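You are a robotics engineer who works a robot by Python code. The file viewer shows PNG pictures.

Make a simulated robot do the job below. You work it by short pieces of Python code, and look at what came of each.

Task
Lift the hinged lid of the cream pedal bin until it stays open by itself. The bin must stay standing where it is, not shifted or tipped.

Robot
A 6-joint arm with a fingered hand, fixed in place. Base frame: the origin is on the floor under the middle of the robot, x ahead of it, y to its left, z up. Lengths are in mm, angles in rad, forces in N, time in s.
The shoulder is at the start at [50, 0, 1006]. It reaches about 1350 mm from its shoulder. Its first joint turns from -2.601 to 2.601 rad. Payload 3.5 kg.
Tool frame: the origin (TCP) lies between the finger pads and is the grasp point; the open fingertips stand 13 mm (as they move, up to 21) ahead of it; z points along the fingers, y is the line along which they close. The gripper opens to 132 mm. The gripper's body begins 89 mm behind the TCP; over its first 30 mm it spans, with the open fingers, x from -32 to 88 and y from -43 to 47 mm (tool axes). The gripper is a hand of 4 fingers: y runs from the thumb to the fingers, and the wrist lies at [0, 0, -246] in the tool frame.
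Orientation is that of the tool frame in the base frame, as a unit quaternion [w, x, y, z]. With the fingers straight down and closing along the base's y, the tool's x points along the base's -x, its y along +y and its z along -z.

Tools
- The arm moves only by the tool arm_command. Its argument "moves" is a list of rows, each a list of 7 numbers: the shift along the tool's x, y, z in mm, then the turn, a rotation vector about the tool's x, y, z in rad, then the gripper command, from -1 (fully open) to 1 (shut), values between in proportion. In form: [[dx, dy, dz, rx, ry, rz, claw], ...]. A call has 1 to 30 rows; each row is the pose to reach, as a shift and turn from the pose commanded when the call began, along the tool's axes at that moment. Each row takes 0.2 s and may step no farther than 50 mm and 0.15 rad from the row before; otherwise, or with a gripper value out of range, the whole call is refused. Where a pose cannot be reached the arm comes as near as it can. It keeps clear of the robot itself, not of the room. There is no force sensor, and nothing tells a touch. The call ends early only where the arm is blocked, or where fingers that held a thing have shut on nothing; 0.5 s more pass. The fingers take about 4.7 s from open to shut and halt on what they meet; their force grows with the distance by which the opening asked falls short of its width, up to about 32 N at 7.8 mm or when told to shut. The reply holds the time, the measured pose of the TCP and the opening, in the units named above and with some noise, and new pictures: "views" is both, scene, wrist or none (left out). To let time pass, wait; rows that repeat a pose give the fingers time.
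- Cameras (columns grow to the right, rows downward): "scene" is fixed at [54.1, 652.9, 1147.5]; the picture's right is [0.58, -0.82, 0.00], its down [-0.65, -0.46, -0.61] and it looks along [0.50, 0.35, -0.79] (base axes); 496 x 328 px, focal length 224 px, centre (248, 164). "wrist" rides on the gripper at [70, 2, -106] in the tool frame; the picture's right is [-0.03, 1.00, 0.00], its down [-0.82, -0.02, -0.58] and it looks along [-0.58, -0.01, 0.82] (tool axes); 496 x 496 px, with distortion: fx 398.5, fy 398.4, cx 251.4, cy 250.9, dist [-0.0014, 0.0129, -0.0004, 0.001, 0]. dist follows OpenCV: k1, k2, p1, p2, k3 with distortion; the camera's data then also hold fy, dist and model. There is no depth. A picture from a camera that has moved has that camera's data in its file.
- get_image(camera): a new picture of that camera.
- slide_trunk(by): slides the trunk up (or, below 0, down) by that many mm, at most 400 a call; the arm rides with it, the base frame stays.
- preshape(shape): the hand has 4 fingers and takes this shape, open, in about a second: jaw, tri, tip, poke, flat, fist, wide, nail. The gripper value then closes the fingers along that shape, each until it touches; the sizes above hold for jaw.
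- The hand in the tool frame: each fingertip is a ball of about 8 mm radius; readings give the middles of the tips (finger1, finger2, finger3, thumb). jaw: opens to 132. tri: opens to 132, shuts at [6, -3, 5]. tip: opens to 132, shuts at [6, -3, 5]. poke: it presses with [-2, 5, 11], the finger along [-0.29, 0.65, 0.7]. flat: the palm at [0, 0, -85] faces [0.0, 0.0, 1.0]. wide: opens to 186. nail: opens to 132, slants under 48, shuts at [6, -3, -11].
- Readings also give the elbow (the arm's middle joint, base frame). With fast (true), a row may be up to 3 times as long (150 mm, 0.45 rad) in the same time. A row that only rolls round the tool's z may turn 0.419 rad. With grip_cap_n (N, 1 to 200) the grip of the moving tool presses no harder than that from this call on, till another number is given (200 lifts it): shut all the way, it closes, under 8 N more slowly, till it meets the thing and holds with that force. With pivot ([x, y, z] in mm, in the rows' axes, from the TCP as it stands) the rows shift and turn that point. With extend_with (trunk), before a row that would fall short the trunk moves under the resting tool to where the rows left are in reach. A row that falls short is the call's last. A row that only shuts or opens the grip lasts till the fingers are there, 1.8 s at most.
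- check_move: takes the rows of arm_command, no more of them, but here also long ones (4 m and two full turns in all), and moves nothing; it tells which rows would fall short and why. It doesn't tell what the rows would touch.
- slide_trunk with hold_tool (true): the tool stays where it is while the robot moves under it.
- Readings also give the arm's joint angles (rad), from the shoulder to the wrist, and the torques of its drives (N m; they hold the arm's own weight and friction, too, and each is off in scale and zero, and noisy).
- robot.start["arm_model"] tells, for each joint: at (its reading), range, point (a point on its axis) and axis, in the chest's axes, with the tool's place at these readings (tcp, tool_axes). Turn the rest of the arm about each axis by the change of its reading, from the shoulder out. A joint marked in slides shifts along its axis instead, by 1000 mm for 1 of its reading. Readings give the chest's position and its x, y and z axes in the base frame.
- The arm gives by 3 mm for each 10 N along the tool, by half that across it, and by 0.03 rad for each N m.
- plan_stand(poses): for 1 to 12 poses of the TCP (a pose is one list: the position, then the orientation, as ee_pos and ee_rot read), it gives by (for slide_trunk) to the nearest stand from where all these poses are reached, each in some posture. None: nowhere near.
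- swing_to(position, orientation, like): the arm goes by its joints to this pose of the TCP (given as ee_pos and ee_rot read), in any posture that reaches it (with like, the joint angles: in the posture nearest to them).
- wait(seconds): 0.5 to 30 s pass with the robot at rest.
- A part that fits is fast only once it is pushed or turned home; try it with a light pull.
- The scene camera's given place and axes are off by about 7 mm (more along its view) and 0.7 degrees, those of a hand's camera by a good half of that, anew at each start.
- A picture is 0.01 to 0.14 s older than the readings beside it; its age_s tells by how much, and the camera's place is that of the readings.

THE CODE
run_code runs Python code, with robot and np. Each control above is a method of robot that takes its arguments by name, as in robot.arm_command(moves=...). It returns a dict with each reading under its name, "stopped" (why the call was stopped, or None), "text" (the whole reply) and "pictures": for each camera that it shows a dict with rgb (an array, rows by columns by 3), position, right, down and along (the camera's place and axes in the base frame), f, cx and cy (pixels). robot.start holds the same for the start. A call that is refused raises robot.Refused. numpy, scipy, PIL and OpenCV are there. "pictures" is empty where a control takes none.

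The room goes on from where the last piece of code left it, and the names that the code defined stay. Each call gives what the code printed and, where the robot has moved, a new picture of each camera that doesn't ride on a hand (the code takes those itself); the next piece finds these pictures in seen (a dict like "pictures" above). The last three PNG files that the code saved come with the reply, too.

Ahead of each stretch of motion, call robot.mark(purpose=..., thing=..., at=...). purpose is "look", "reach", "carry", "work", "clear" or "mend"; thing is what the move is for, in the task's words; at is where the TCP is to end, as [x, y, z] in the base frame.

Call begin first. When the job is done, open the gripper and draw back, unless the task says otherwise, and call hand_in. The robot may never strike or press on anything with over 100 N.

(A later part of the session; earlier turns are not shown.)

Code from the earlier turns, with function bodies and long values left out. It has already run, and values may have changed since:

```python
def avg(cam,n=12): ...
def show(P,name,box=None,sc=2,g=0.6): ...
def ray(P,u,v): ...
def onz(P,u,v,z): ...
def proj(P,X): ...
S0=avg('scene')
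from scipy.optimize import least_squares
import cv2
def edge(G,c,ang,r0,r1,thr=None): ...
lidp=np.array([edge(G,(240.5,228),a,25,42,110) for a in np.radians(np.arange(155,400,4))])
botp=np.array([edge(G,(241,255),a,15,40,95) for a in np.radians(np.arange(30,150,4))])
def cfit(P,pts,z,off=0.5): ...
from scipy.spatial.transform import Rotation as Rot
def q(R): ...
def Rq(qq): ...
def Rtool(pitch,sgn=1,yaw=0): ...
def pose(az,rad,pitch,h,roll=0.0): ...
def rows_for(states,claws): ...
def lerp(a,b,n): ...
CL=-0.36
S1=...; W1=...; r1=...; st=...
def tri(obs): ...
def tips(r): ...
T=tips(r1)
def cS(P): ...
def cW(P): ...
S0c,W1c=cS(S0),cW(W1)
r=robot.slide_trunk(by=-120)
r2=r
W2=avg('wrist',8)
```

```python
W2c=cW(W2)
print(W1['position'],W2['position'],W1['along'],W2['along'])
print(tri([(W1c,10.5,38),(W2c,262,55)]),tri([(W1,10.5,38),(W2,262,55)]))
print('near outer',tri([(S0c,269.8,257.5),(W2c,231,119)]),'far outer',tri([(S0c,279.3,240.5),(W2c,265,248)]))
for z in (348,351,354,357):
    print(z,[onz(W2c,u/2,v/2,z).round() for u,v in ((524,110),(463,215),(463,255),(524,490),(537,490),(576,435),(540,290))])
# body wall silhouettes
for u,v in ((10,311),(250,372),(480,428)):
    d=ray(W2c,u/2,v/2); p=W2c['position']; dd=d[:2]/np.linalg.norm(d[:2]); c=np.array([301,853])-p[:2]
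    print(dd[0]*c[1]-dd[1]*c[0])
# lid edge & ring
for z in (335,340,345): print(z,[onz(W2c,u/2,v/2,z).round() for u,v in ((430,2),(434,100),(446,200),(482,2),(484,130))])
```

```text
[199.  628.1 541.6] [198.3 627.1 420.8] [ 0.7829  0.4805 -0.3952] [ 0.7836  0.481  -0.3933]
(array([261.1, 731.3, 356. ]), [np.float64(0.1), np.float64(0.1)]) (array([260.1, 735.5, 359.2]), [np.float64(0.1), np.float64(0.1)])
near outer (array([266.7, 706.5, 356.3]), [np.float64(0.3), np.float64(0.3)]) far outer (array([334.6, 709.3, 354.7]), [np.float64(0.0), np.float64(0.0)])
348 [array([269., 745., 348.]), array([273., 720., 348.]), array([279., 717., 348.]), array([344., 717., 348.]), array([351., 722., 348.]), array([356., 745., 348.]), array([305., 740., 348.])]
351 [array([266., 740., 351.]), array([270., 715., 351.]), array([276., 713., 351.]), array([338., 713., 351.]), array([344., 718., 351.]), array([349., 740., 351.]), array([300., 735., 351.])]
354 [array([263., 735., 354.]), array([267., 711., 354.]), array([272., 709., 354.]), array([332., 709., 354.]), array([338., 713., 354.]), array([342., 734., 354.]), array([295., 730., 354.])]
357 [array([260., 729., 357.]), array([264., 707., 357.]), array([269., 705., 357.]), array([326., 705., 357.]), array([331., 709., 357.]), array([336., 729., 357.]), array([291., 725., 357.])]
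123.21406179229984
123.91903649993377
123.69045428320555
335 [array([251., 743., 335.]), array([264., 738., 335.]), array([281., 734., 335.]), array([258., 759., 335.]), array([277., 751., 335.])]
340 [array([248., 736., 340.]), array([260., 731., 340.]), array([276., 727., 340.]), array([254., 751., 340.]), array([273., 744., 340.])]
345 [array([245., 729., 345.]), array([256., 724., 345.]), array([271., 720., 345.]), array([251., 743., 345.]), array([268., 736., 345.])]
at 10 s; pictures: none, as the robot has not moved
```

```python
OFF=np.array([-0.8,2.0,0])
def tipstate(X,h):
    X=np.array(X,float)-OFF; a,b=251.3,52.7
    p=np.arcsin((h-X[2])/np.hypot(a,b))-np.arctan2(b,a)
    d=X[:2]-[50,0]; rho=np.sqrt(d@d-18**2)
    return dict(az=np.degrees(np.arctan2(d[1],d[0])-np.arctan2(18,rho)),rad=rho-(a*np.cos(p)-b*np.sin(p)),pitch=np.degrees(p),h=h,roll=0.)
print(tipstate(tips(r2)[3],486.),st)
HY,HZ=980.,350.
def arc(th,rr=264.,n=-7.5,x=287.):
    t=np.radians(th); return np.array([x,HY-rr*np.cos(t)+n*np.sin(t),HZ+rr*np.sin(t)+n*np.cos(t)])
app=[(273,684,321.5),(277,693,323),(281,702,325),(285,710,328),(287,714.5,332),(287,715.5,337)]
sts=[tipstate(X,st['h']) for X in app]
rows=rows_for(sts,[CL]*len(sts))
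ths=[0,1.5,3.5,6,9,12,15,18.3,21.7,25,28,31,34,36.5,38.5,40]
sts2=[tipstate(arc(t),st['h']) for t in ths]
print([round(s_['pitch'],1) for s_ in sts2])
c=robot.check_move(moves=rows_for(sts+sts2,[CL]*(len(sts)+len(sts2)))); print(c['text'])
if 'would fall short' not in c['text']:
    robot.mark(purpose='reach',thing='lid of the cream pedal bin',at=[float(x) for x in pose(**sts[-1])[0]])
    r=robot.arm_command(moves=rows); st=dict(sts[-1]); print(r['text'],tips(r).round(1)); r3=r
    W3=avg('wrist',8); show(W3,'w.png')
```

```text
{'az': np.float64(70.43045383770136), 'rad': np.float64(515.868865005503), 'pitch': np.float64(28.071203309140248), 'h': 486.0, 'roll': 0.0} {'az': 70.4, 'rad': 515.0, 'pitch': 28.0, 'h': 486.0, 'roll': 0.0}
[np.float64(22.1), np.float64(20.3), np.float64(17.9), np.float64(15.0), np.float64(11.6), np.float64(8.3), np.float64(5.1), np.float64(1.7), np.float64(-1.7), np.float64(-4.9), np.float64(-7.7), np.float64(-10.4), np.float64(-13.1), np.float64(-15.2), np.float64(-16.9), np.float64(-18.1)]
every row is in reach
fingertips at the last pose, as now bent (base frame): [[276.0, 742.0, 615.0], [311.0, 730.0, 615.0], [321.0, 761.0, 514.0], [287.0, 772.0, 514.0]]
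time_s: 11.3
ee_pos: [308.5, 723.9, 387.3]
ee_rot: [0.094, 0.145, 0.825, 0.537]
opening: 88.8
shape: jaw
fingertips: [[17.7, 53.0, 6.4], [-18.1, 53.3, 6.8], [-17.8, -52.8, 4.9], [18.2, -52.6, 5.0]]
joint angles: [-1.23, 0.0, 0.038, 0.026, -0.019, -0.417, 0.023]
joint torques: [-0.47, 0.02, 0.42, 0.01, -0.06, 1.12, 0.08]
elbow: [199.2, 418.1, 489.3]
joints allow a turn about the tool's z of: [2.967, -2.967]
trunk travel left (down, up): [-151.0, 819.0]
chest position: [-0.0, 0.5, 487.2]
chest axes: [[1.0, 0.0, 0.0], [0.0, 1.0, 0.0], [0.0, 0.0, 1.0]] [[301.2 755.6 433.2]
 [335.  743.9 433.3]
 [319.5 702.  337. ]
 [285.7 714.4 337.2]]
at 11 s; pictures: scene, w.png
```

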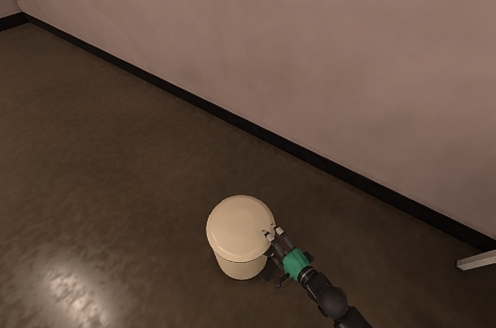

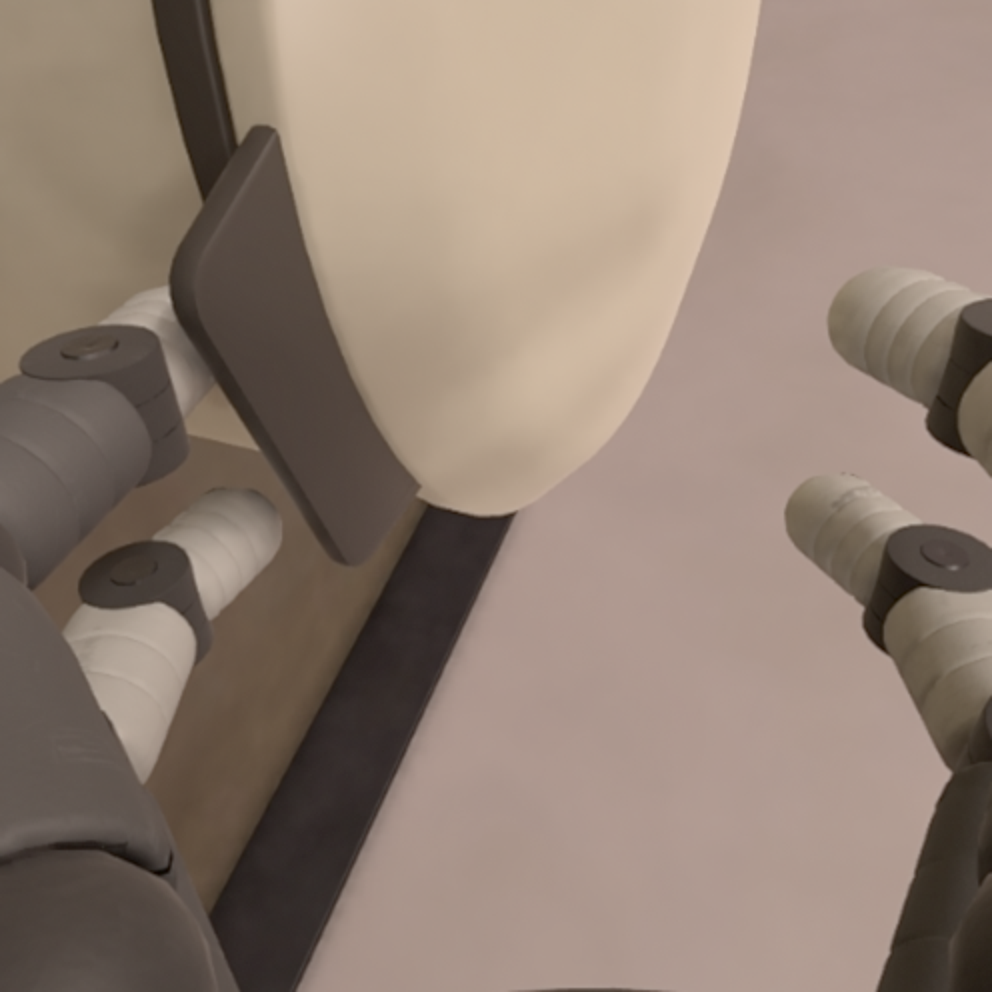

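```python
import re
W3c=cW(W3)
print('inner near',tri([(W1c,10.5,38),(W2c,262,55),(W3c,138,65)]))
print('near outer',tri([(W2c,231,119),(W3c,96.5,143)]),'far outer',tri([(W2c,265,248),(W3c,177,282)]))
def ft(row):
    t=robot.check_move(moves=[row+[CL]])['text']
    return np.array(eval(t.split('(base frame): ')[1].split('\n')[0])).mean(0)
def frame():
    M=np.array([(ft([float(x) for x in 1500*e]+[0,0,0])-ft([float(x) for x in -1500*e]+[0,0,0]))/3000 for e in np.eye(3)]).T
    U,_,Vt=np.linalg.svd(M); R=U@Vt
    return ft([0,0,0,0,0,0])-R@np.mean(r['fingertips'],0),R
p,R=frame(); p0,R0=pose(**st)
print(p,p0,Rot.from_matrix(R@R0.T).as_rotvec().round(4),Rot.from_matrix(Rq(r['ee_rot'])@R0.T).as_rotvec().round(4),np.radians(st['az']),st)
```

```text
inner near (array([261. , 731.4, 356.1]), [np.float64(0.2), np.float64(0.4), np.float64(0.5)])
near outer (array([268.8, 709.3, 354.2]), [np.float64(0.5), np.float64(0.5)]) far outer (array([331.3, 707.5, 355.8]), [np.float64(0.4), np.float64(0.4)])
[309.17349617 724.18480248 387.59973994] [310.33944254 722.96391064 387.28616038] [ 0.0013 -0.0011 -0.0002] [-0.004   0.0021 -0.0019] 1.2251520527661093 {'az': np.float64(70.1960418852872), 'rad': np.float64(542.7567022582999), 'pitch': np.float64(23.627387257480034), 'h': 486.0, 'roll': 0.0}
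at 11 s; pictures: scene
```

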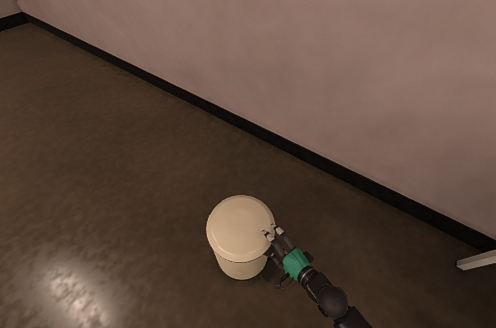

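```python
OFF=np.zeros(3)
def rows_for(states,claws=None):
    p0,R0=frame(); out=[]
    for i,s_ in enumerate(states):
        p,R=pose(**s_); out.append([*(R0.T@(p-p0)),*Rot.from_matrix(R0.T@R).as_rotvec(),CL if claws is None else claws[i]])
    return [[float(x) for x in r_] for r_ in out]
sts2=[tipstate(arc(t,264 if t<3 else 263),486.3) for t in ths]
rows=rows_for(sts2)
c=robot.check_move(moves=rows); print(c['text'])
if 'would fall short' not in c['text']:
    robot.mark(purpose='work',thing='lid of the cream pedal bin',at=[float(x) for x in pose(**sts2[-1])[0]])
    r=robot.arm_command(moves=rows); st=dict(sts2[-1]); print(r['text'],tips(r).round(1),arc(40,263)); r4=r
    W4=avg('wrist',8); show(W4,'w.png'); S4=avg('scene',8); show(S4,'sc.png',(180,150,330,300),7,0.6)
```

```text
every row is in reach
fingertips at the last pose, as now bent (base frame): [[277.0, 744.0, 614.0], [311.0, 733.0, 614.0], [321.0, 763.0, 513.0], [287.0, 774.0, 513.0]]
time_s: 14.9
ee_pos: [298.6, 748.0, 562.1]
ee_rot: [0.128, 0.092, 0.579, 0.8]
opening: 90.1
shape: jaw
fingertips: [[17.7, 53.0, 6.4], [-18.1, 53.3, 6.8], [-17.8, -52.8, 4.9], [18.2, -52.6, 5.0]]
joint angles: [-1.25, 0.0, 0.044, 0.031, -0.012, 0.318, 0.01]
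joint torques: [0.08, 0.05, -0.05, -0.11, -0.03, 1.41, 0.11]
elbow: [195.9, 431.2, 486.2]
joints allow a turn about the tool's z of: [2.967, -2.967]
trunk travel left (down, up): [-151.0, 819.0]
chest position: [0.6, 0.6, 485.1]
chest axes: [[1.0, 0.0, 0.0], [0.0, 1.0, -0.0001], [0.0, 0.0001, 1.0]] [[278.5 743.6 614.4]
 [312.6 732.7 614.9]
 [322.2 762.6 513.5]
 [287.9 773.8 513.7]] [287.         773.70940439 513.30780802]
at 15 s; pictures: scene, w.png, sc.png
```

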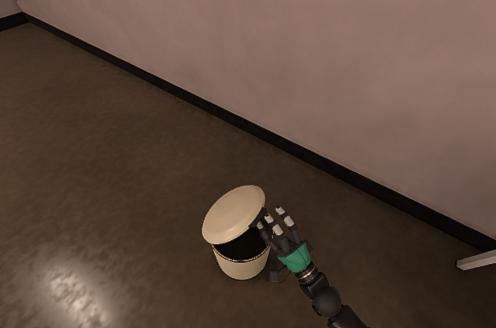

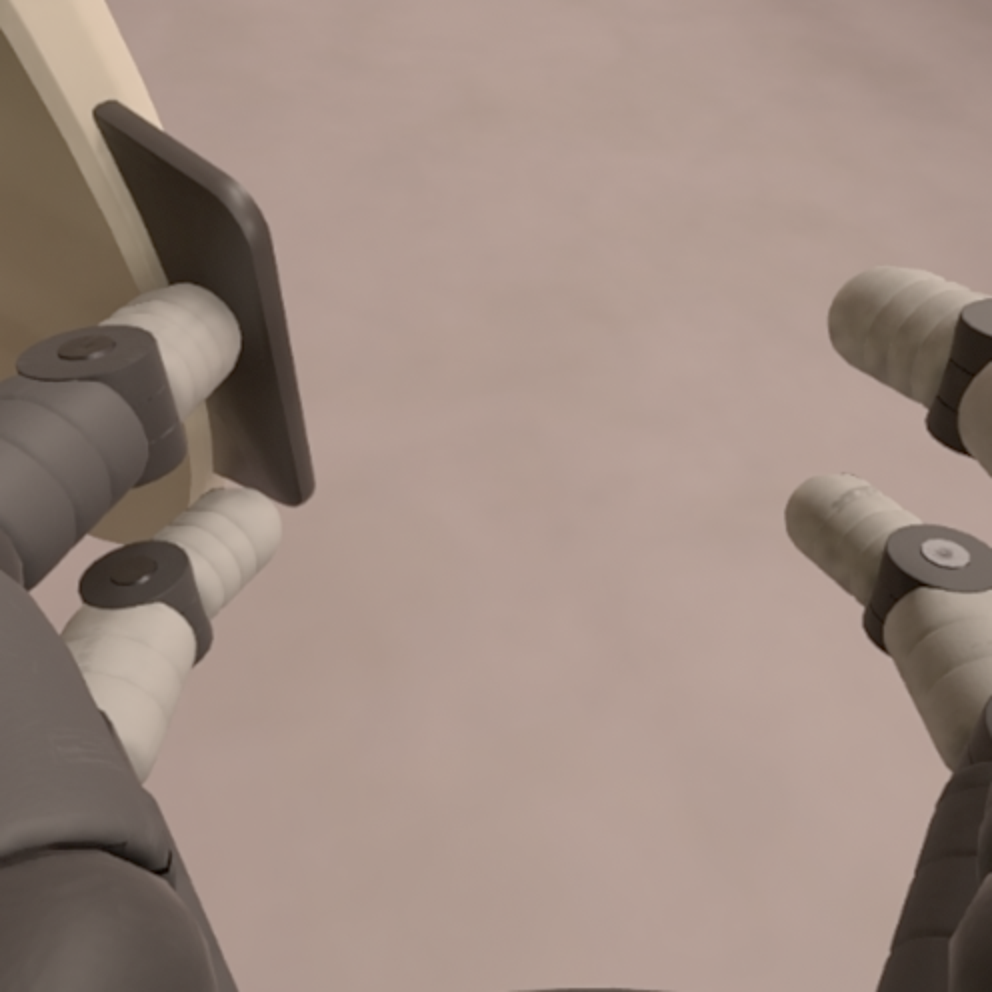

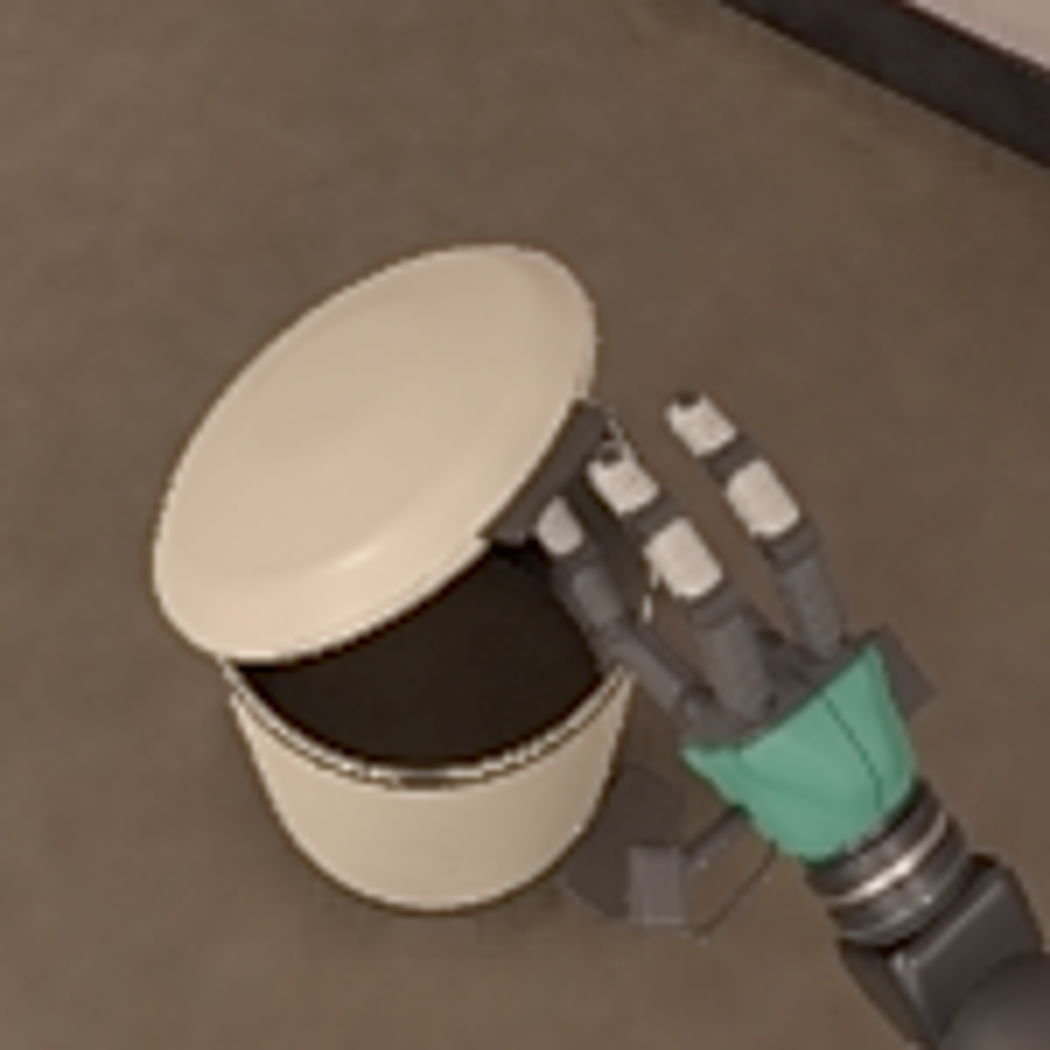

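```python
W4c=cW(W4);S4c=cS(S4)
def onx(P,u,v,x):
    d=ray(P,u,v); p=np.array(P['position']); return p+d*(x-p[0])/d[0]
pairs=[((261,731.4,356),onx(W4c,116/2,100/2,261)),((267,709,355.5),onx(W4c,241/2,184/2,265)),((333,708.5,355),onx(W4c,310/2,500/2,333))]
for a,b in pairs:
    print(a,b.round(1),np.hypot(a[1]-HY,a[2]-HZ).round(1),np.hypot(b[1]-HY,b[2]-HZ).round(1),np.degrees(np.arctan2(b[2]-HZ,HY-b[1])-np.arctan2(a[2]-HZ,HY-a[1])).round(1))
G4=S4['rgb'][...,0]
bot4=np.array([edge(G4,(241,255),a,15,32,95) for a in np.radians(np.arange(30,150,4))])
print(np.abs(bot4-botp).max(0),(bot4-botp).mean(0))
# lid's near rim in the scene picture -> hinge fit
rim=np.array([(200,652),(250,661),(300,651),(350,631),(400,604),(450,570),(480,542)])/7+[180,150]
def rot(X,hy,hz,t):
    X=np.atleast_2d(X).astype(float); y=X[:,1]-hy; z=X[:,2]-hz
    return np.c_[X[:,0],hy+y*np.cos(t)+z*np.sin(t),hz-y*np.sin(t)+z*np.cos(t)]
an=np.linspace(0,2*np.pi,3000); C=np.c_[300.5+125.6*np.cos(an),852.3+125.6*np.sin(an),np.full_like(an,349)]
def res(p):
    U=proj(S4c,rot(C,*p)); e=[3*np.linalg.norm(U-q_,axis=1).min() for q_ in rim]
    for a,b in pairs: e+=list((rot(a,*p)[0]-b)[1:])
    return e
f=least_squares(res,[980,350,0.7],x_scale=[1,1,.004],diff_step=1e-3); print(f.x,np.degrees(f.x[2]),f.fun.round(1))
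```

```text
(261, 731.4, 356) [261.  795.9 513.8] 248.7 246.4 40.3
(267, 709, 355.5) [265.  778.5 528. ] 271.1 268.9 40.3
(333, 708.5, 355) [333.  776.1 529.1] 271.5 271.3 40.2
[0.08816779 0.12135255] [0.01063396 0.03208696]
[9.67082194e+02 3.52501707e+02 7.38737380e-01] 42.326534058462705 [ 1.7  0.5  0.5  0.9  0.5  0.5  0.2 -0.7 -0.  -0.2  0.5  1.4 -0.6]
at 15 s; pictures: none, as the robot has not moved
```

```python
HY,HZ=975.,349.
print(arc(41,259.5))
ths=[42.5,45,48,51.5,55,58.5,62,65.5,69,72,74.5,76.5,78]
sts2=[tipstate(arc(t,259.,x=287+(t-41)*0.08),486.3) for t in ths]
rows=rows_for(sts2)
c=robot.check_move(moves=rows); print(c['text'])
if 'would fall short' not in c['text']:
    robot.mark(purpose='work',thing='lid of the cream pedal bin',at=[float(x) for x in pose(**sts2[-1])[0]])
    r=robot.arm_command(moves=rows); st=dict(sts2[-1]); print(r['text'],tips(r).round(1),arc(78,259)); r5=r
    W5=avg('wrist',8); show(W5,'w.png'); S5=avg('scene',8); show(S5,'sc.png',(160,140,320,300),6.5,0.6)
```

```text
[287.         774.23242121 513.58699617]
every row is in reach
fingertips at the last pose, as now bent (base frame): [[273.0, 852.0, 685.0], [307.0, 842.0, 685.0], [325.0, 904.0, 601.0], [290.0, 914.0, 601.0]]
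time_s: 18.0
ee_pos: [298.8, 873.2, 639.1]
ee_rot: [0.123, 0.059, 0.432, 0.891]
opening: 90.1
shape: jaw
fingertips: [[17.7, 53.0, 6.4], [-18.1, 53.3, 6.8], [-17.8, -52.8, 4.9], [18.2, -52.6, 5.0]]
joint angles: [-1.293, 0.0, 0.124, 0.112, -0.005, 0.668, 0.005]
joint torques: [-0.72, 0.04, -0.23, -0.29, 0.1, 0.79, -0.02]
elbow: [220.3, 591.7, 488.1]
joints allow a turn about the tool's z of: [2.967, -2.967]
trunk travel left (down, up): [-151.0, 819.0]
chest position: [-0.6, -0.3, 486.0]
chest axes: [[1.0, 0.0, 0.0], [0.0, 1.0, 0.0], [0.0, 0.0, 1.0]] [[274.2 851.2 684.7]
 [308.7 841.7 685.2]
 [325.9 903.6 600.7]
 [291.2 913.3 600.9]] [287.         913.81476507 600.78089091]
at 18 s; pictures: scene, w.png, sc.png
```

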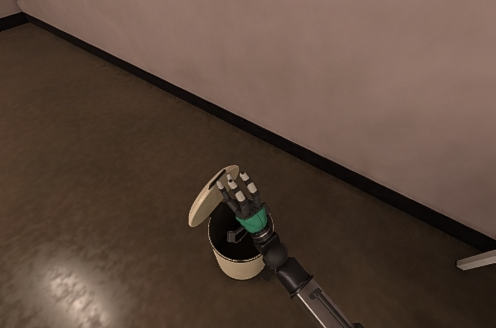

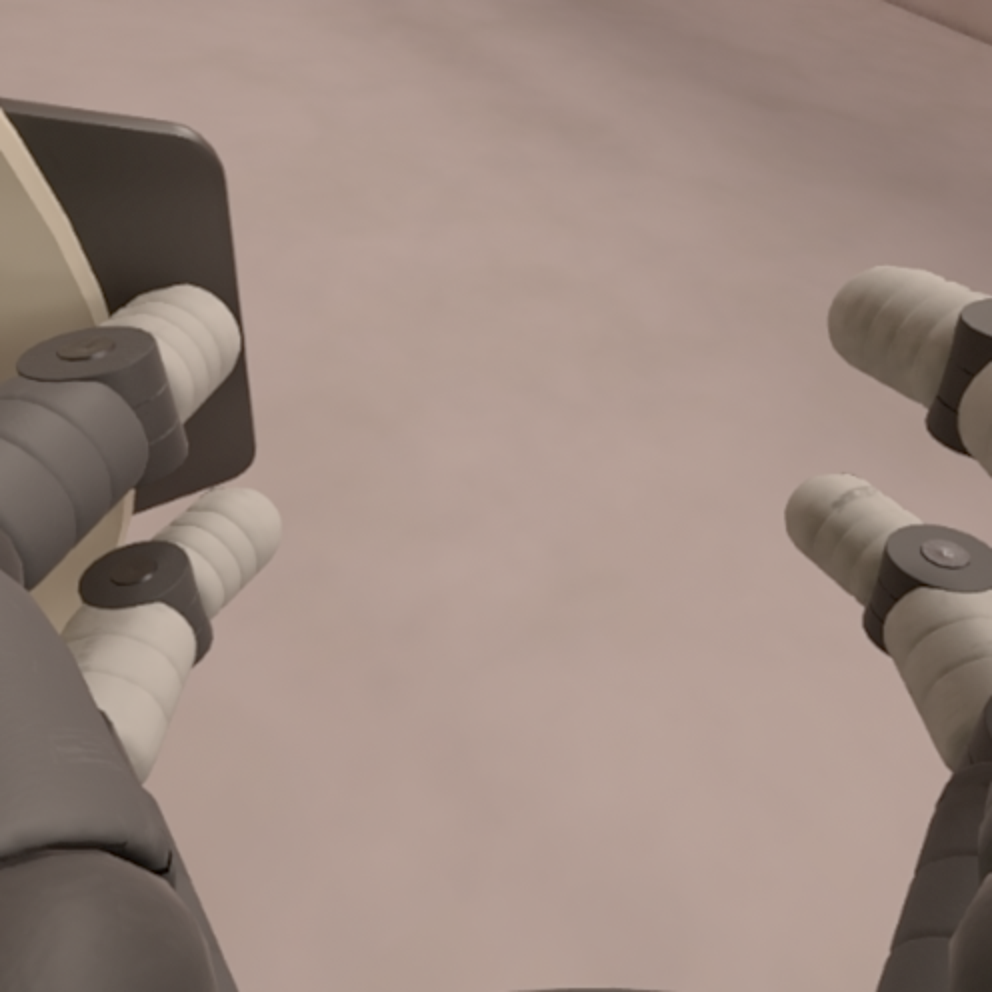

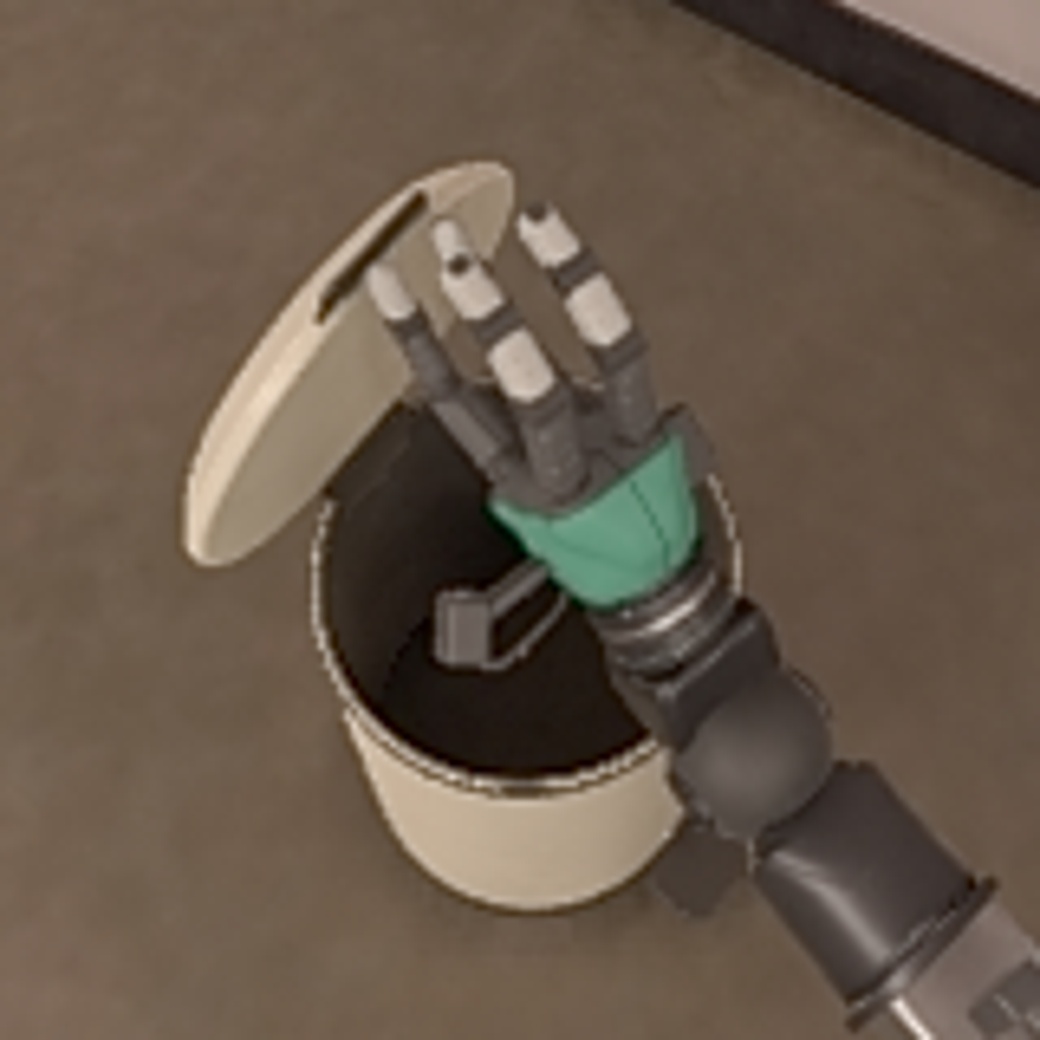

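```python
ths=[79,80.5,82.2,84,85.8,87.5,89,90.2,91]
sts2=[tipstate(arc(t,258.5,x=290),486.3) for t in ths]
rows=rows_for(sts2)
c=robot.check_move(moves=rows); print(c['text'])
def footcheck(S):
    b=np.array([edge(S['rgb'][...,0],(241,255),a,15,28,95) for a in np.radians(np.arange(30,150,4))])
    return (b-botp)[8:].mean(0).round(2),np.abs(b-botp)[8:].max().round(2)
if 'would fall short' not in c['text']:
    robot.mark(purpose='work',thing='lid of the cream pedal bin',at=[float(x) for x in pose(**sts2[-1])[0]])
    r=robot.arm_command(moves=rows); st=dict(sts2[-1]); print(r['text'],tips(r).round(1)); r6=r
    W6=avg('wrist',4); show(W6,'w.png'); S6=avg('scene',4); show(S6,'sc.png',(140,130,310,300),6,0.6); print(footcheck(S6))
```

```text
every row is in reach
fingertips at the last pose, as now bent (base frame): [[273.0, 907.0, 689.0], [308.0, 898.0, 689.0], [325.0, 963.0, 608.0], [290.0, 972.0, 608.0]]
time_s: 20.2
ee_pos: [298.1, 930.5, 644.1]
ee_rot: [0.116, 0.055, 0.42, 0.898]
opening: 90.1
shape: jaw
fingertips: [[17.7, 53.0, 6.4], [-18.1, 53.3, 6.8], [-17.8, -52.8, 4.9], [18.2, -52.6, 5.0]]
joint angles: [-1.311, 0.0, 0.154, 0.141, -0.002, 0.696, 0.003]
joint torques: [-0.38, 0.04, 0.31, 0.23, 0.13, 0.78, -0.02]
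elbow: [225.2, 652.8, 485.8]
joints allow a turn about the tool's z of: [2.967, -2.967]
trunk travel left (down, up): [-151.0, 819.0]
chest position: [-0.6, -0.3, 486.2]
chest axes: [[1.0, 0.0, 0.0], [0.0, 1.0, 0.0], [0.0, 0.0, 1.0]] [[273.6 906.9 688.9]
 [308.3 897.9 689.3]
 [324.8 962.3 606.7]
 [290.  971.5 607. ]]
(array([0.  , 0.02]), np.float64(0.09))
at 20 s; pictures: scene, w.png, sc.png
```

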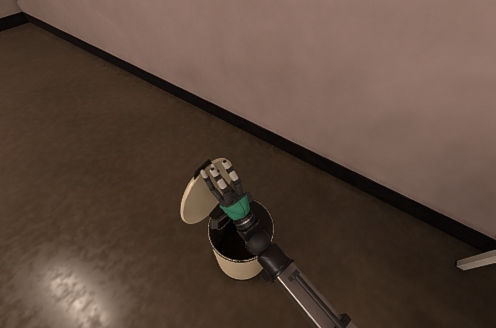

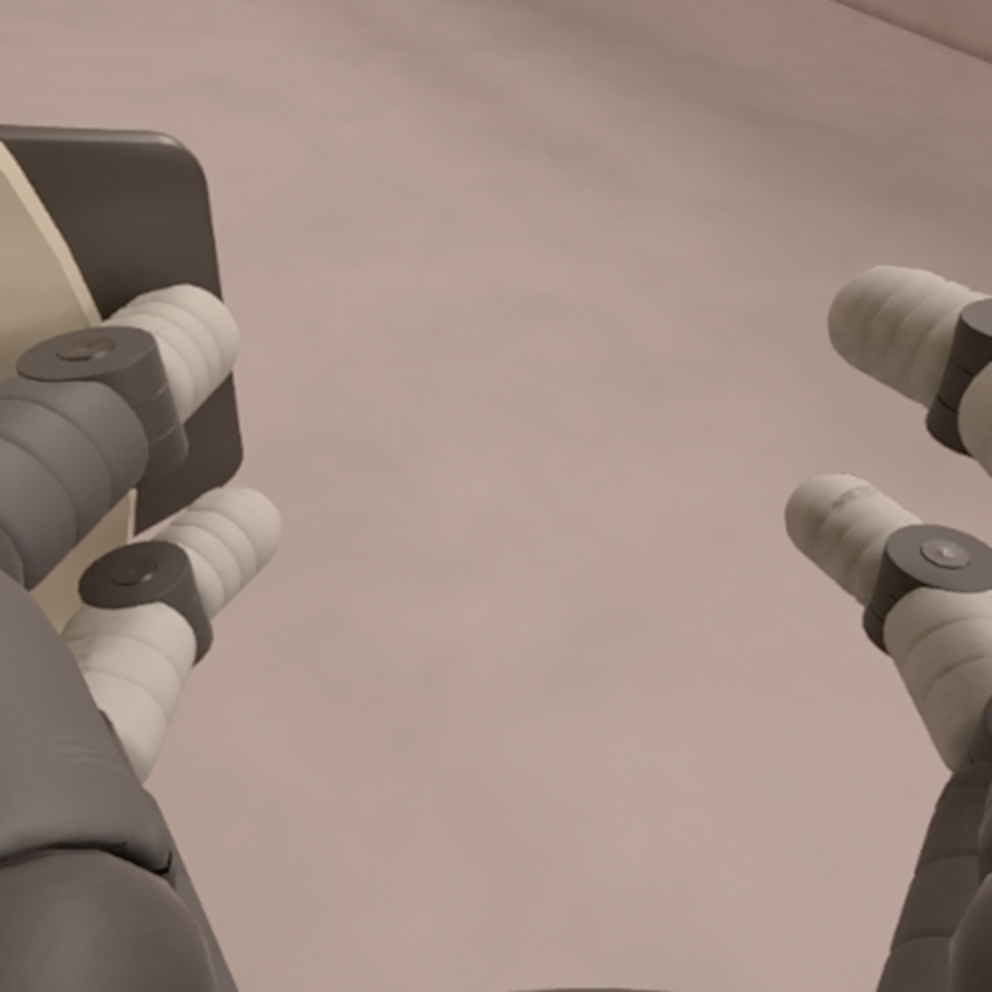

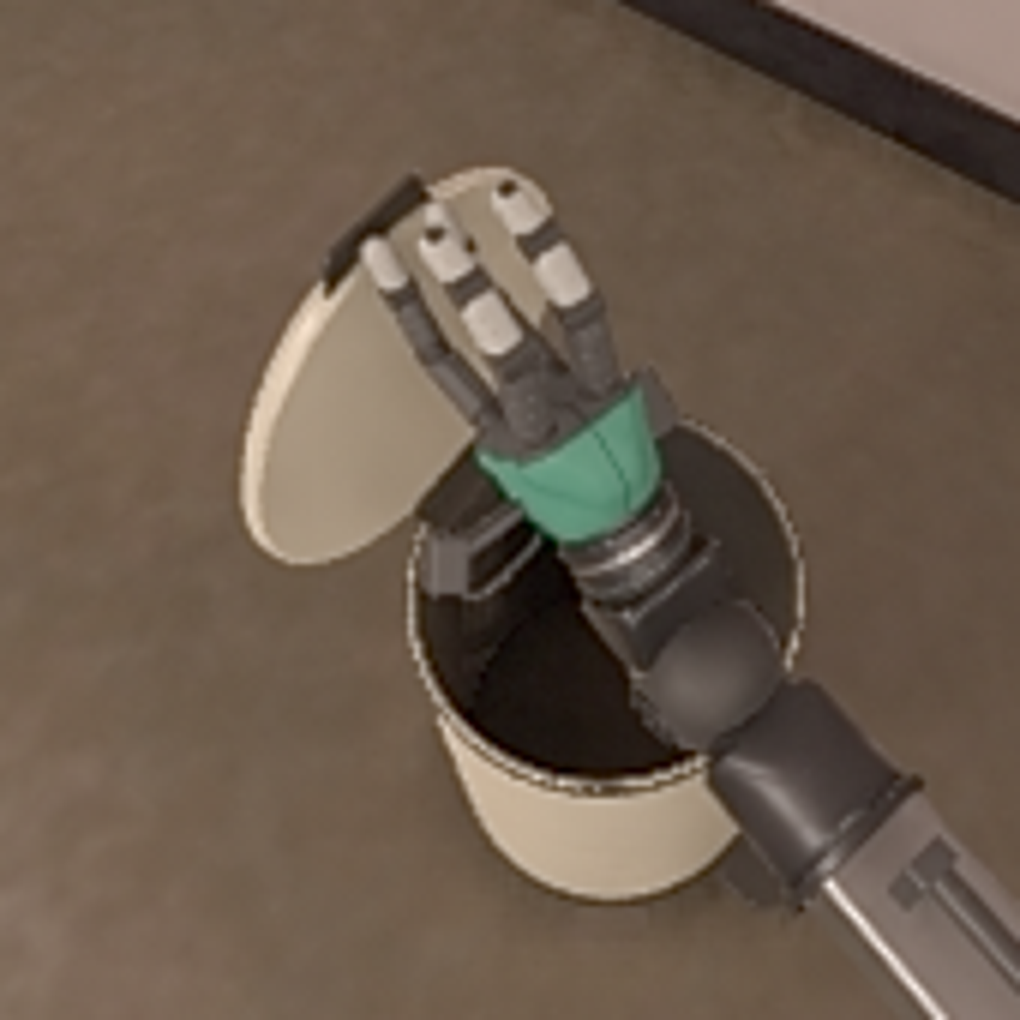

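```python
S7=avg('scene',8); W7=avg('wrist',4); show(W7,'w.png')
rim5=np.array([(320,325),(280,380),(245,445),(215,510),(207,555),(225,563),(270,538),(320,497),(500,235),(514,190),(500,165)])/6.5+[160,140]
rim6=np.array([(300,355),(272,420),(259,480),(265,535),(300,563),(350,554),(400,522),(548,205),(520,174)])/6+[140,130]
def res(p):
    e=[]
    for rm,t in ((rim,p[2]),(rim5,p[3]),(rim6,p[4])):
        U=proj(S0c,rot(C,p[0],p[1],t)); e+=[3*np.linalg.norm(U-q_,axis=1).min() for q_ in rm]
    for a,b in pairs: e+=list((rot(a,*p[:3])[0]-b)[1:])
    for Wc,t,pts in ((cW(W5),p[3],((228,190),(255,445))),(cW(W6),p[4],((208,195),(243,450)))):
        for (u,v),x in zip(pts,(271,329)):
            X=rot((x,707.5,352),p[0],p[1],t)[0]; d=ray(Wc,u/2,v/2); e+=list(np.cross(d,X-Wc['position']))
    return e
f=least_squares(res,[975,350,0.72,1.38,1.6],x_scale=[1,1,.004,.004,.004],diff_step=1e-3); print(f.x[:2],np.degrees(f.x[2:]),f.fun.round(1))
print(np.abs(W7['rgb']-W6['rgb']).mean(),robot.get_image(camera='scene')['text'])
show(S7,'sc.png',(170,150,250,240),12,0.6)
```

```text
[975.47133479 351.51675191] [40.99616086 79.05964293 91.88971459] [ 2.5  1.6  0.3  0.6  0.5  0.2  0.4  2.   1.7  0.9  2.   2.6  0.9  0.3
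  2.   0.5  0.3  1.5  0.2  0.3  0.7  0.8  1.   0.8  1.   1.6  0.5 -1.7
  1.2 -1.5  1.3  0.1  0.2 -0.5 -1.1  3.4 -0.2  0.1  0.2 -0.2 -0.6  1.9
 -0.3  0.9 -1.5]
2.5192277467048214 taken
at 20 s; pictures: w.png, sc.png
```

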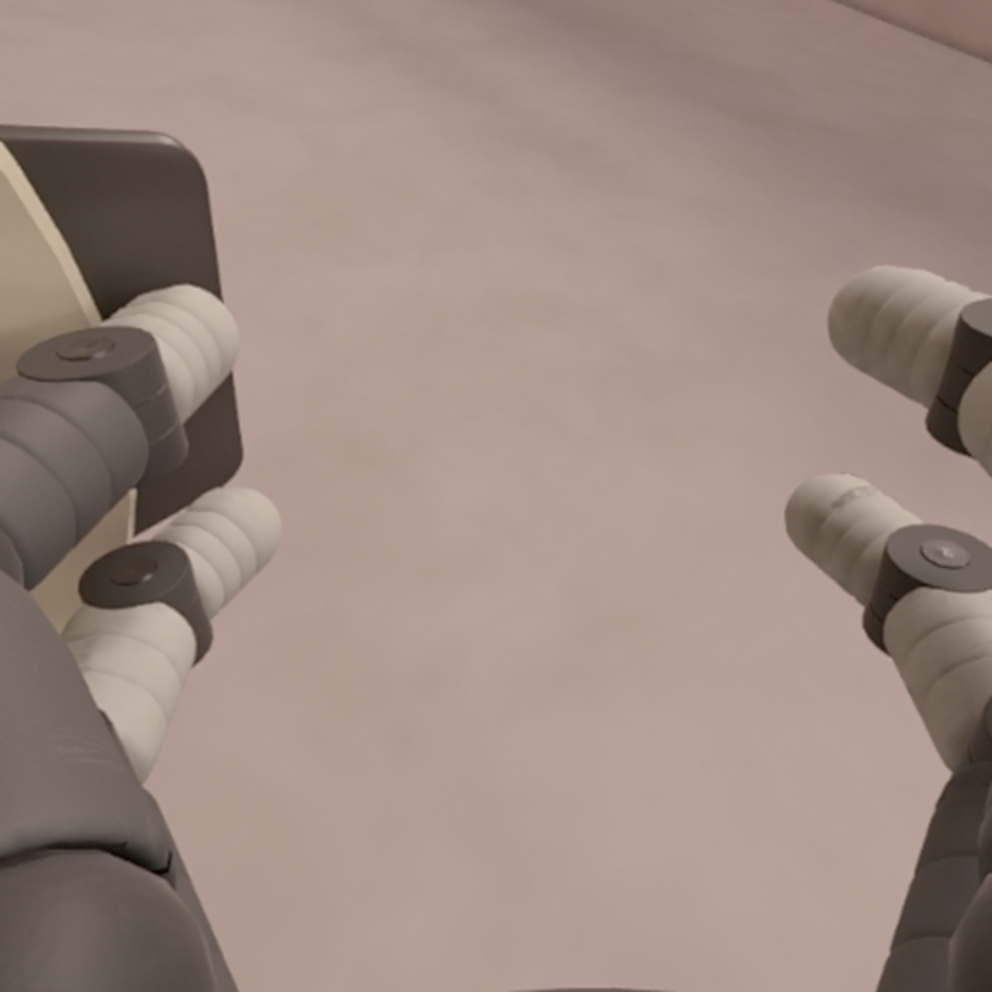

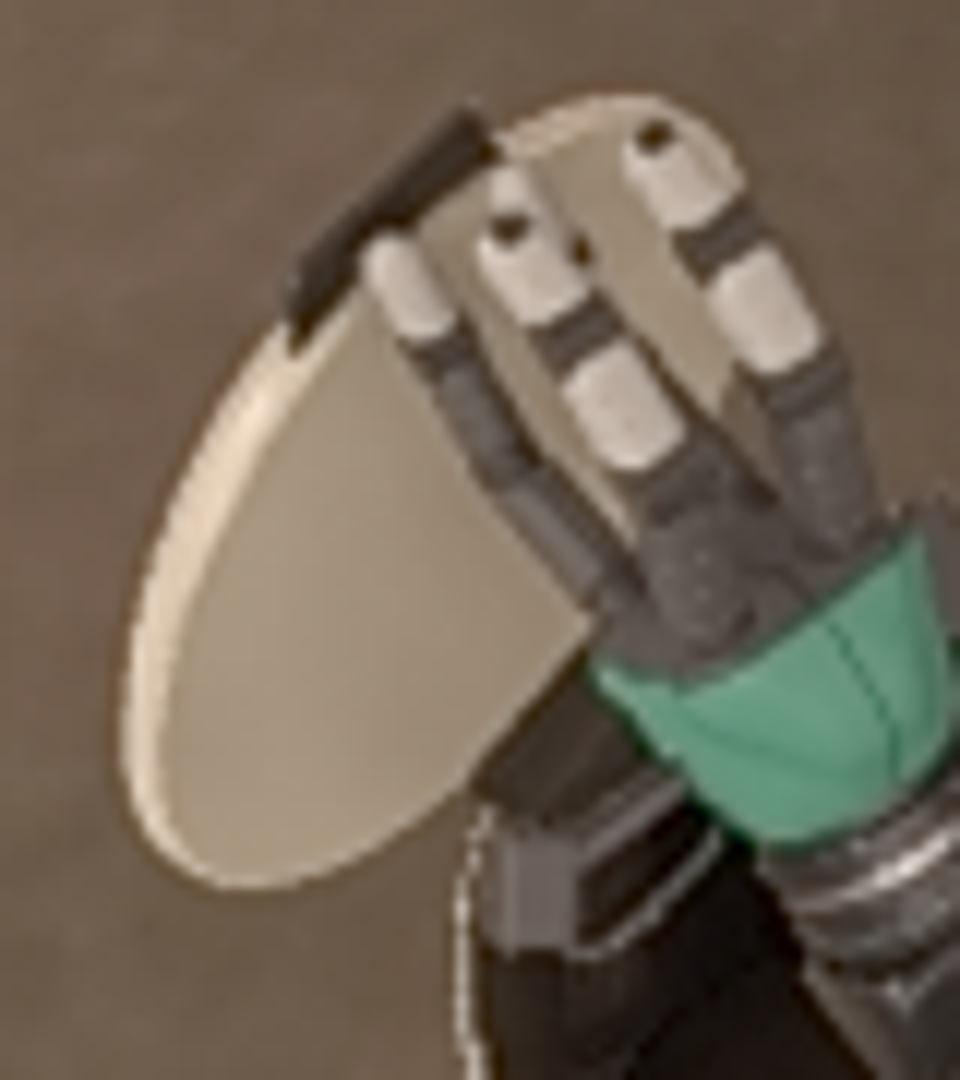

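```python
def shift(Sa,Sb,box=(205,236,242,268)):
    a,b=[np.asarray(S['rgb'],np.float32)[box[1]:box[3],box[0]:box[2]].mean(2) for S in (Sa,Sb)]
    M=np.eye(2,3,dtype=np.float32); cc,M=cv2.findTransformECC(a,b,M,cv2.MOTION_TRANSLATION,(3,100,1e-6),None,3); return round(cc,3),M[:,2].round(3)
print(shift(S5,S7))
ths=[92,93.3,94.4,95]
sts2=[tipstate(arc(t,258.,x=290),486.3) for t in ths]
robot.mark(purpose='work',thing='lid of the cream pedal bin',at=[float(x) for x in pose(**sts2[-1])[0]])
r=robot.arm_command(moves=rows_for(sts2)); st=dict(sts2[-1]); print(r['text'],tips(r).round(1))
W8=avg('wrist',4); show(W8,'w.png'); S8=avg('scene',4); show(S8,'sc.png',(140,130,310,300),6,0.6); print(footcheck(S8),shift(S7,S8))
```

```text
(0.98, array([-0.035, -0.073], dtype=float32))
time_s: 21.4
ee_pos: [298.8, 948.3, 643.7]
ee_rot: [0.117, 0.054, 0.422, 0.897]
opening: 89.8
shape: jaw
fingertips: [[17.7, 53.0, 6.4], [-18.1, 53.3, 6.8], [-17.8, -52.8, 4.9], [17.8, -50.2, 4.9]]
joint angles: [-1.316, 0.0, 0.161, 0.15, 0.003, 0.691, -0.005]
joint torques: [-2.59, 0.02, 5.17, 5.35, -0.25, 0.42, 0.07]
elbow: [222.0, 667.9, 485.0]
joints allow a turn about the tool's z of: [2.967, -2.967]
trunk travel left (down, up): [-151.0, 819.0]
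chest position: [-0.6, -0.4, 486.2]
chest axes: [[1.0, 0.0, -0.0001], [0.0, 1.0, 0.0002], [0.0001, -0.0002, 1.0]] [[274.2 924.9 688.6]
 [308.9 915.9 689.1]
 [325.6 979.9 606.2]
 [290.8 987.4 608.1]]
(array([ 0.08, -0.27]), np.float64(0.55)) (0.992, array([-0.151, -0.672], dtype=float32))
at 21 s; pictures: scene, w.png, sc.png
```

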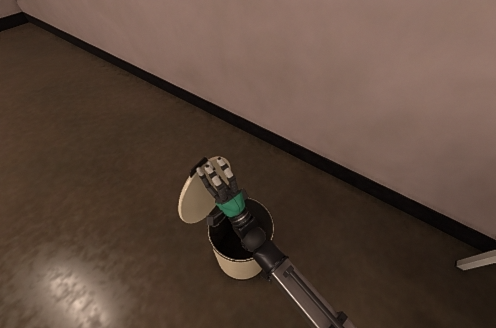

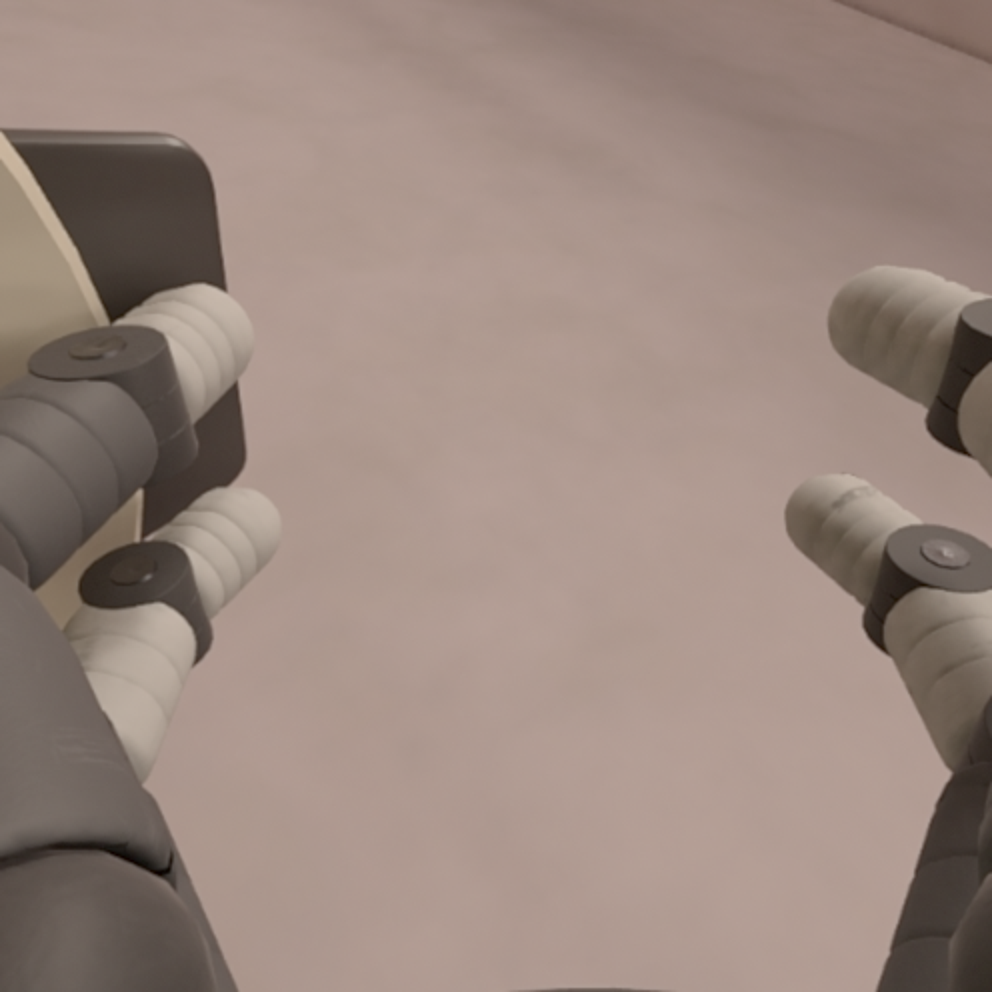

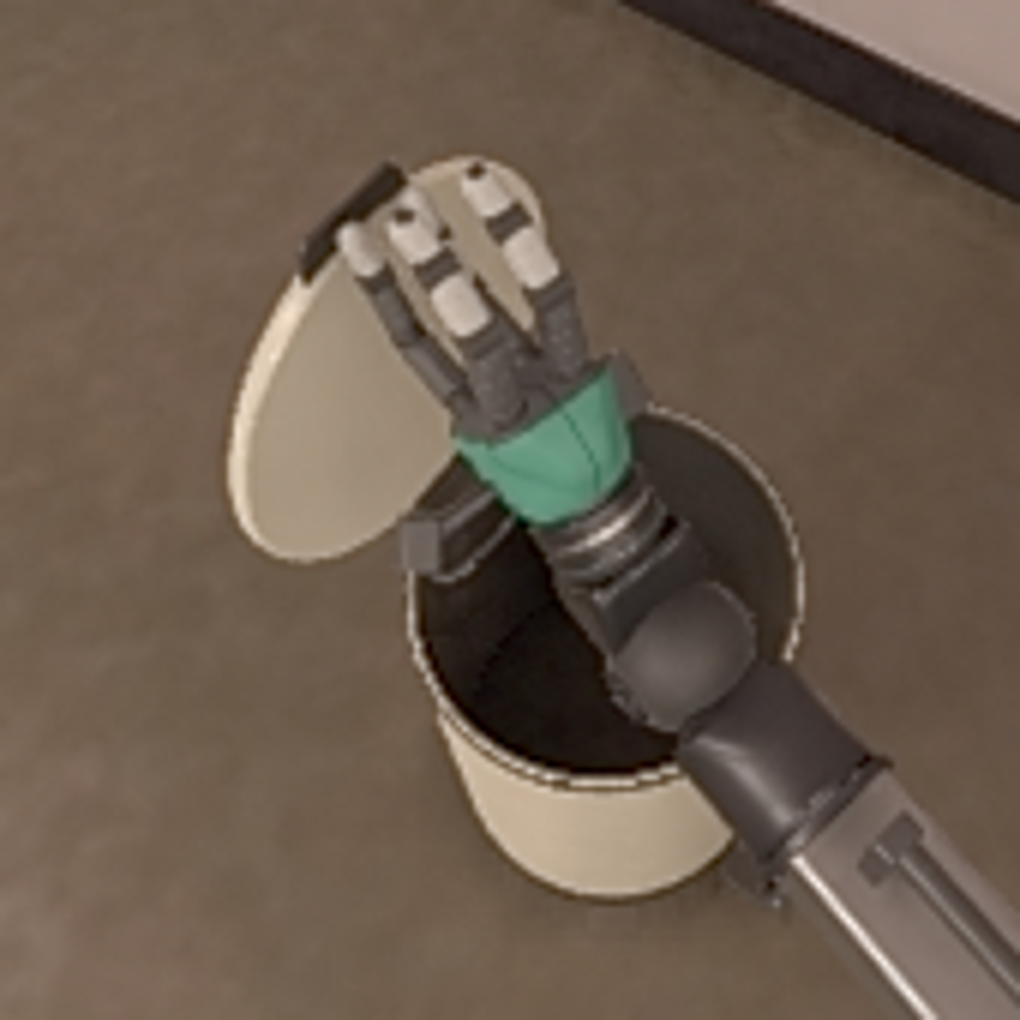

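```python
ths=[94.6,94.1,93.5,92.6,91.2,89.2,87]
sts2=[tipstate(arc(t,258.,x=290),486.3) for t in ths]
robot.mark(purpose='clear',thing='lid of the cream pedal bin',at=[float(x) for x in pose(**sts2[-1])[0]])
r=robot.arm_command(moves=rows_for(sts2)); st=dict(sts2[-1]); print(r['text'],tips(r).round(1))
W9=avg('wrist',4); show(W9,'w.png'); S9=avg('scene',4); show(S9,'sc.png',(140,130,310,300),6,0.6); print(footcheck(S9),shift(S7,S9))
```

```text
time_s: 23.4
ee_pos: [296.9, 914.5, 644.0]
ee_rot: [0.121, 0.056, 0.422, 0.897]
opening: 91.3
shape: jaw
fingertips: [[17.7, 53.0, 6.4], [-18.1, 53.3, 6.8], [-17.8, -52.8, 4.9], [18.8, -53.2, 4.9]]
joint angles: [-1.307, 0.0, 0.145, 0.133, 0.003, 0.691, -0.003]
joint torques: [0.15, 0.03, 0.11, 0.07, -0.05, 0.96, 0.07]
elbow: [221.7, 636.8, 484.4]
joints allow a turn about the tool's z of: [2.967, -2.967]
trunk travel left (down, up): [-151.0, 819.0]
chest position: [-0.6, -0.3, 486.2]
chest axes: [[1.0, 0.0, 0.0], [0.0, 1.0, 0.0], [0.0, 0.0, 1.0]] [[272.1 891.4 688.9]
 [306.7 882.  689.4]
 [324.  945.9 606.5]
 [288.8 955.8 606.1]]
(array([ 0.13, -0.44]), np.float64(0.65)) (0.993, array([ 0.093, -0.849], dtype=float32))
at 23 s; pictures: scene, w.png, sc.png
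```

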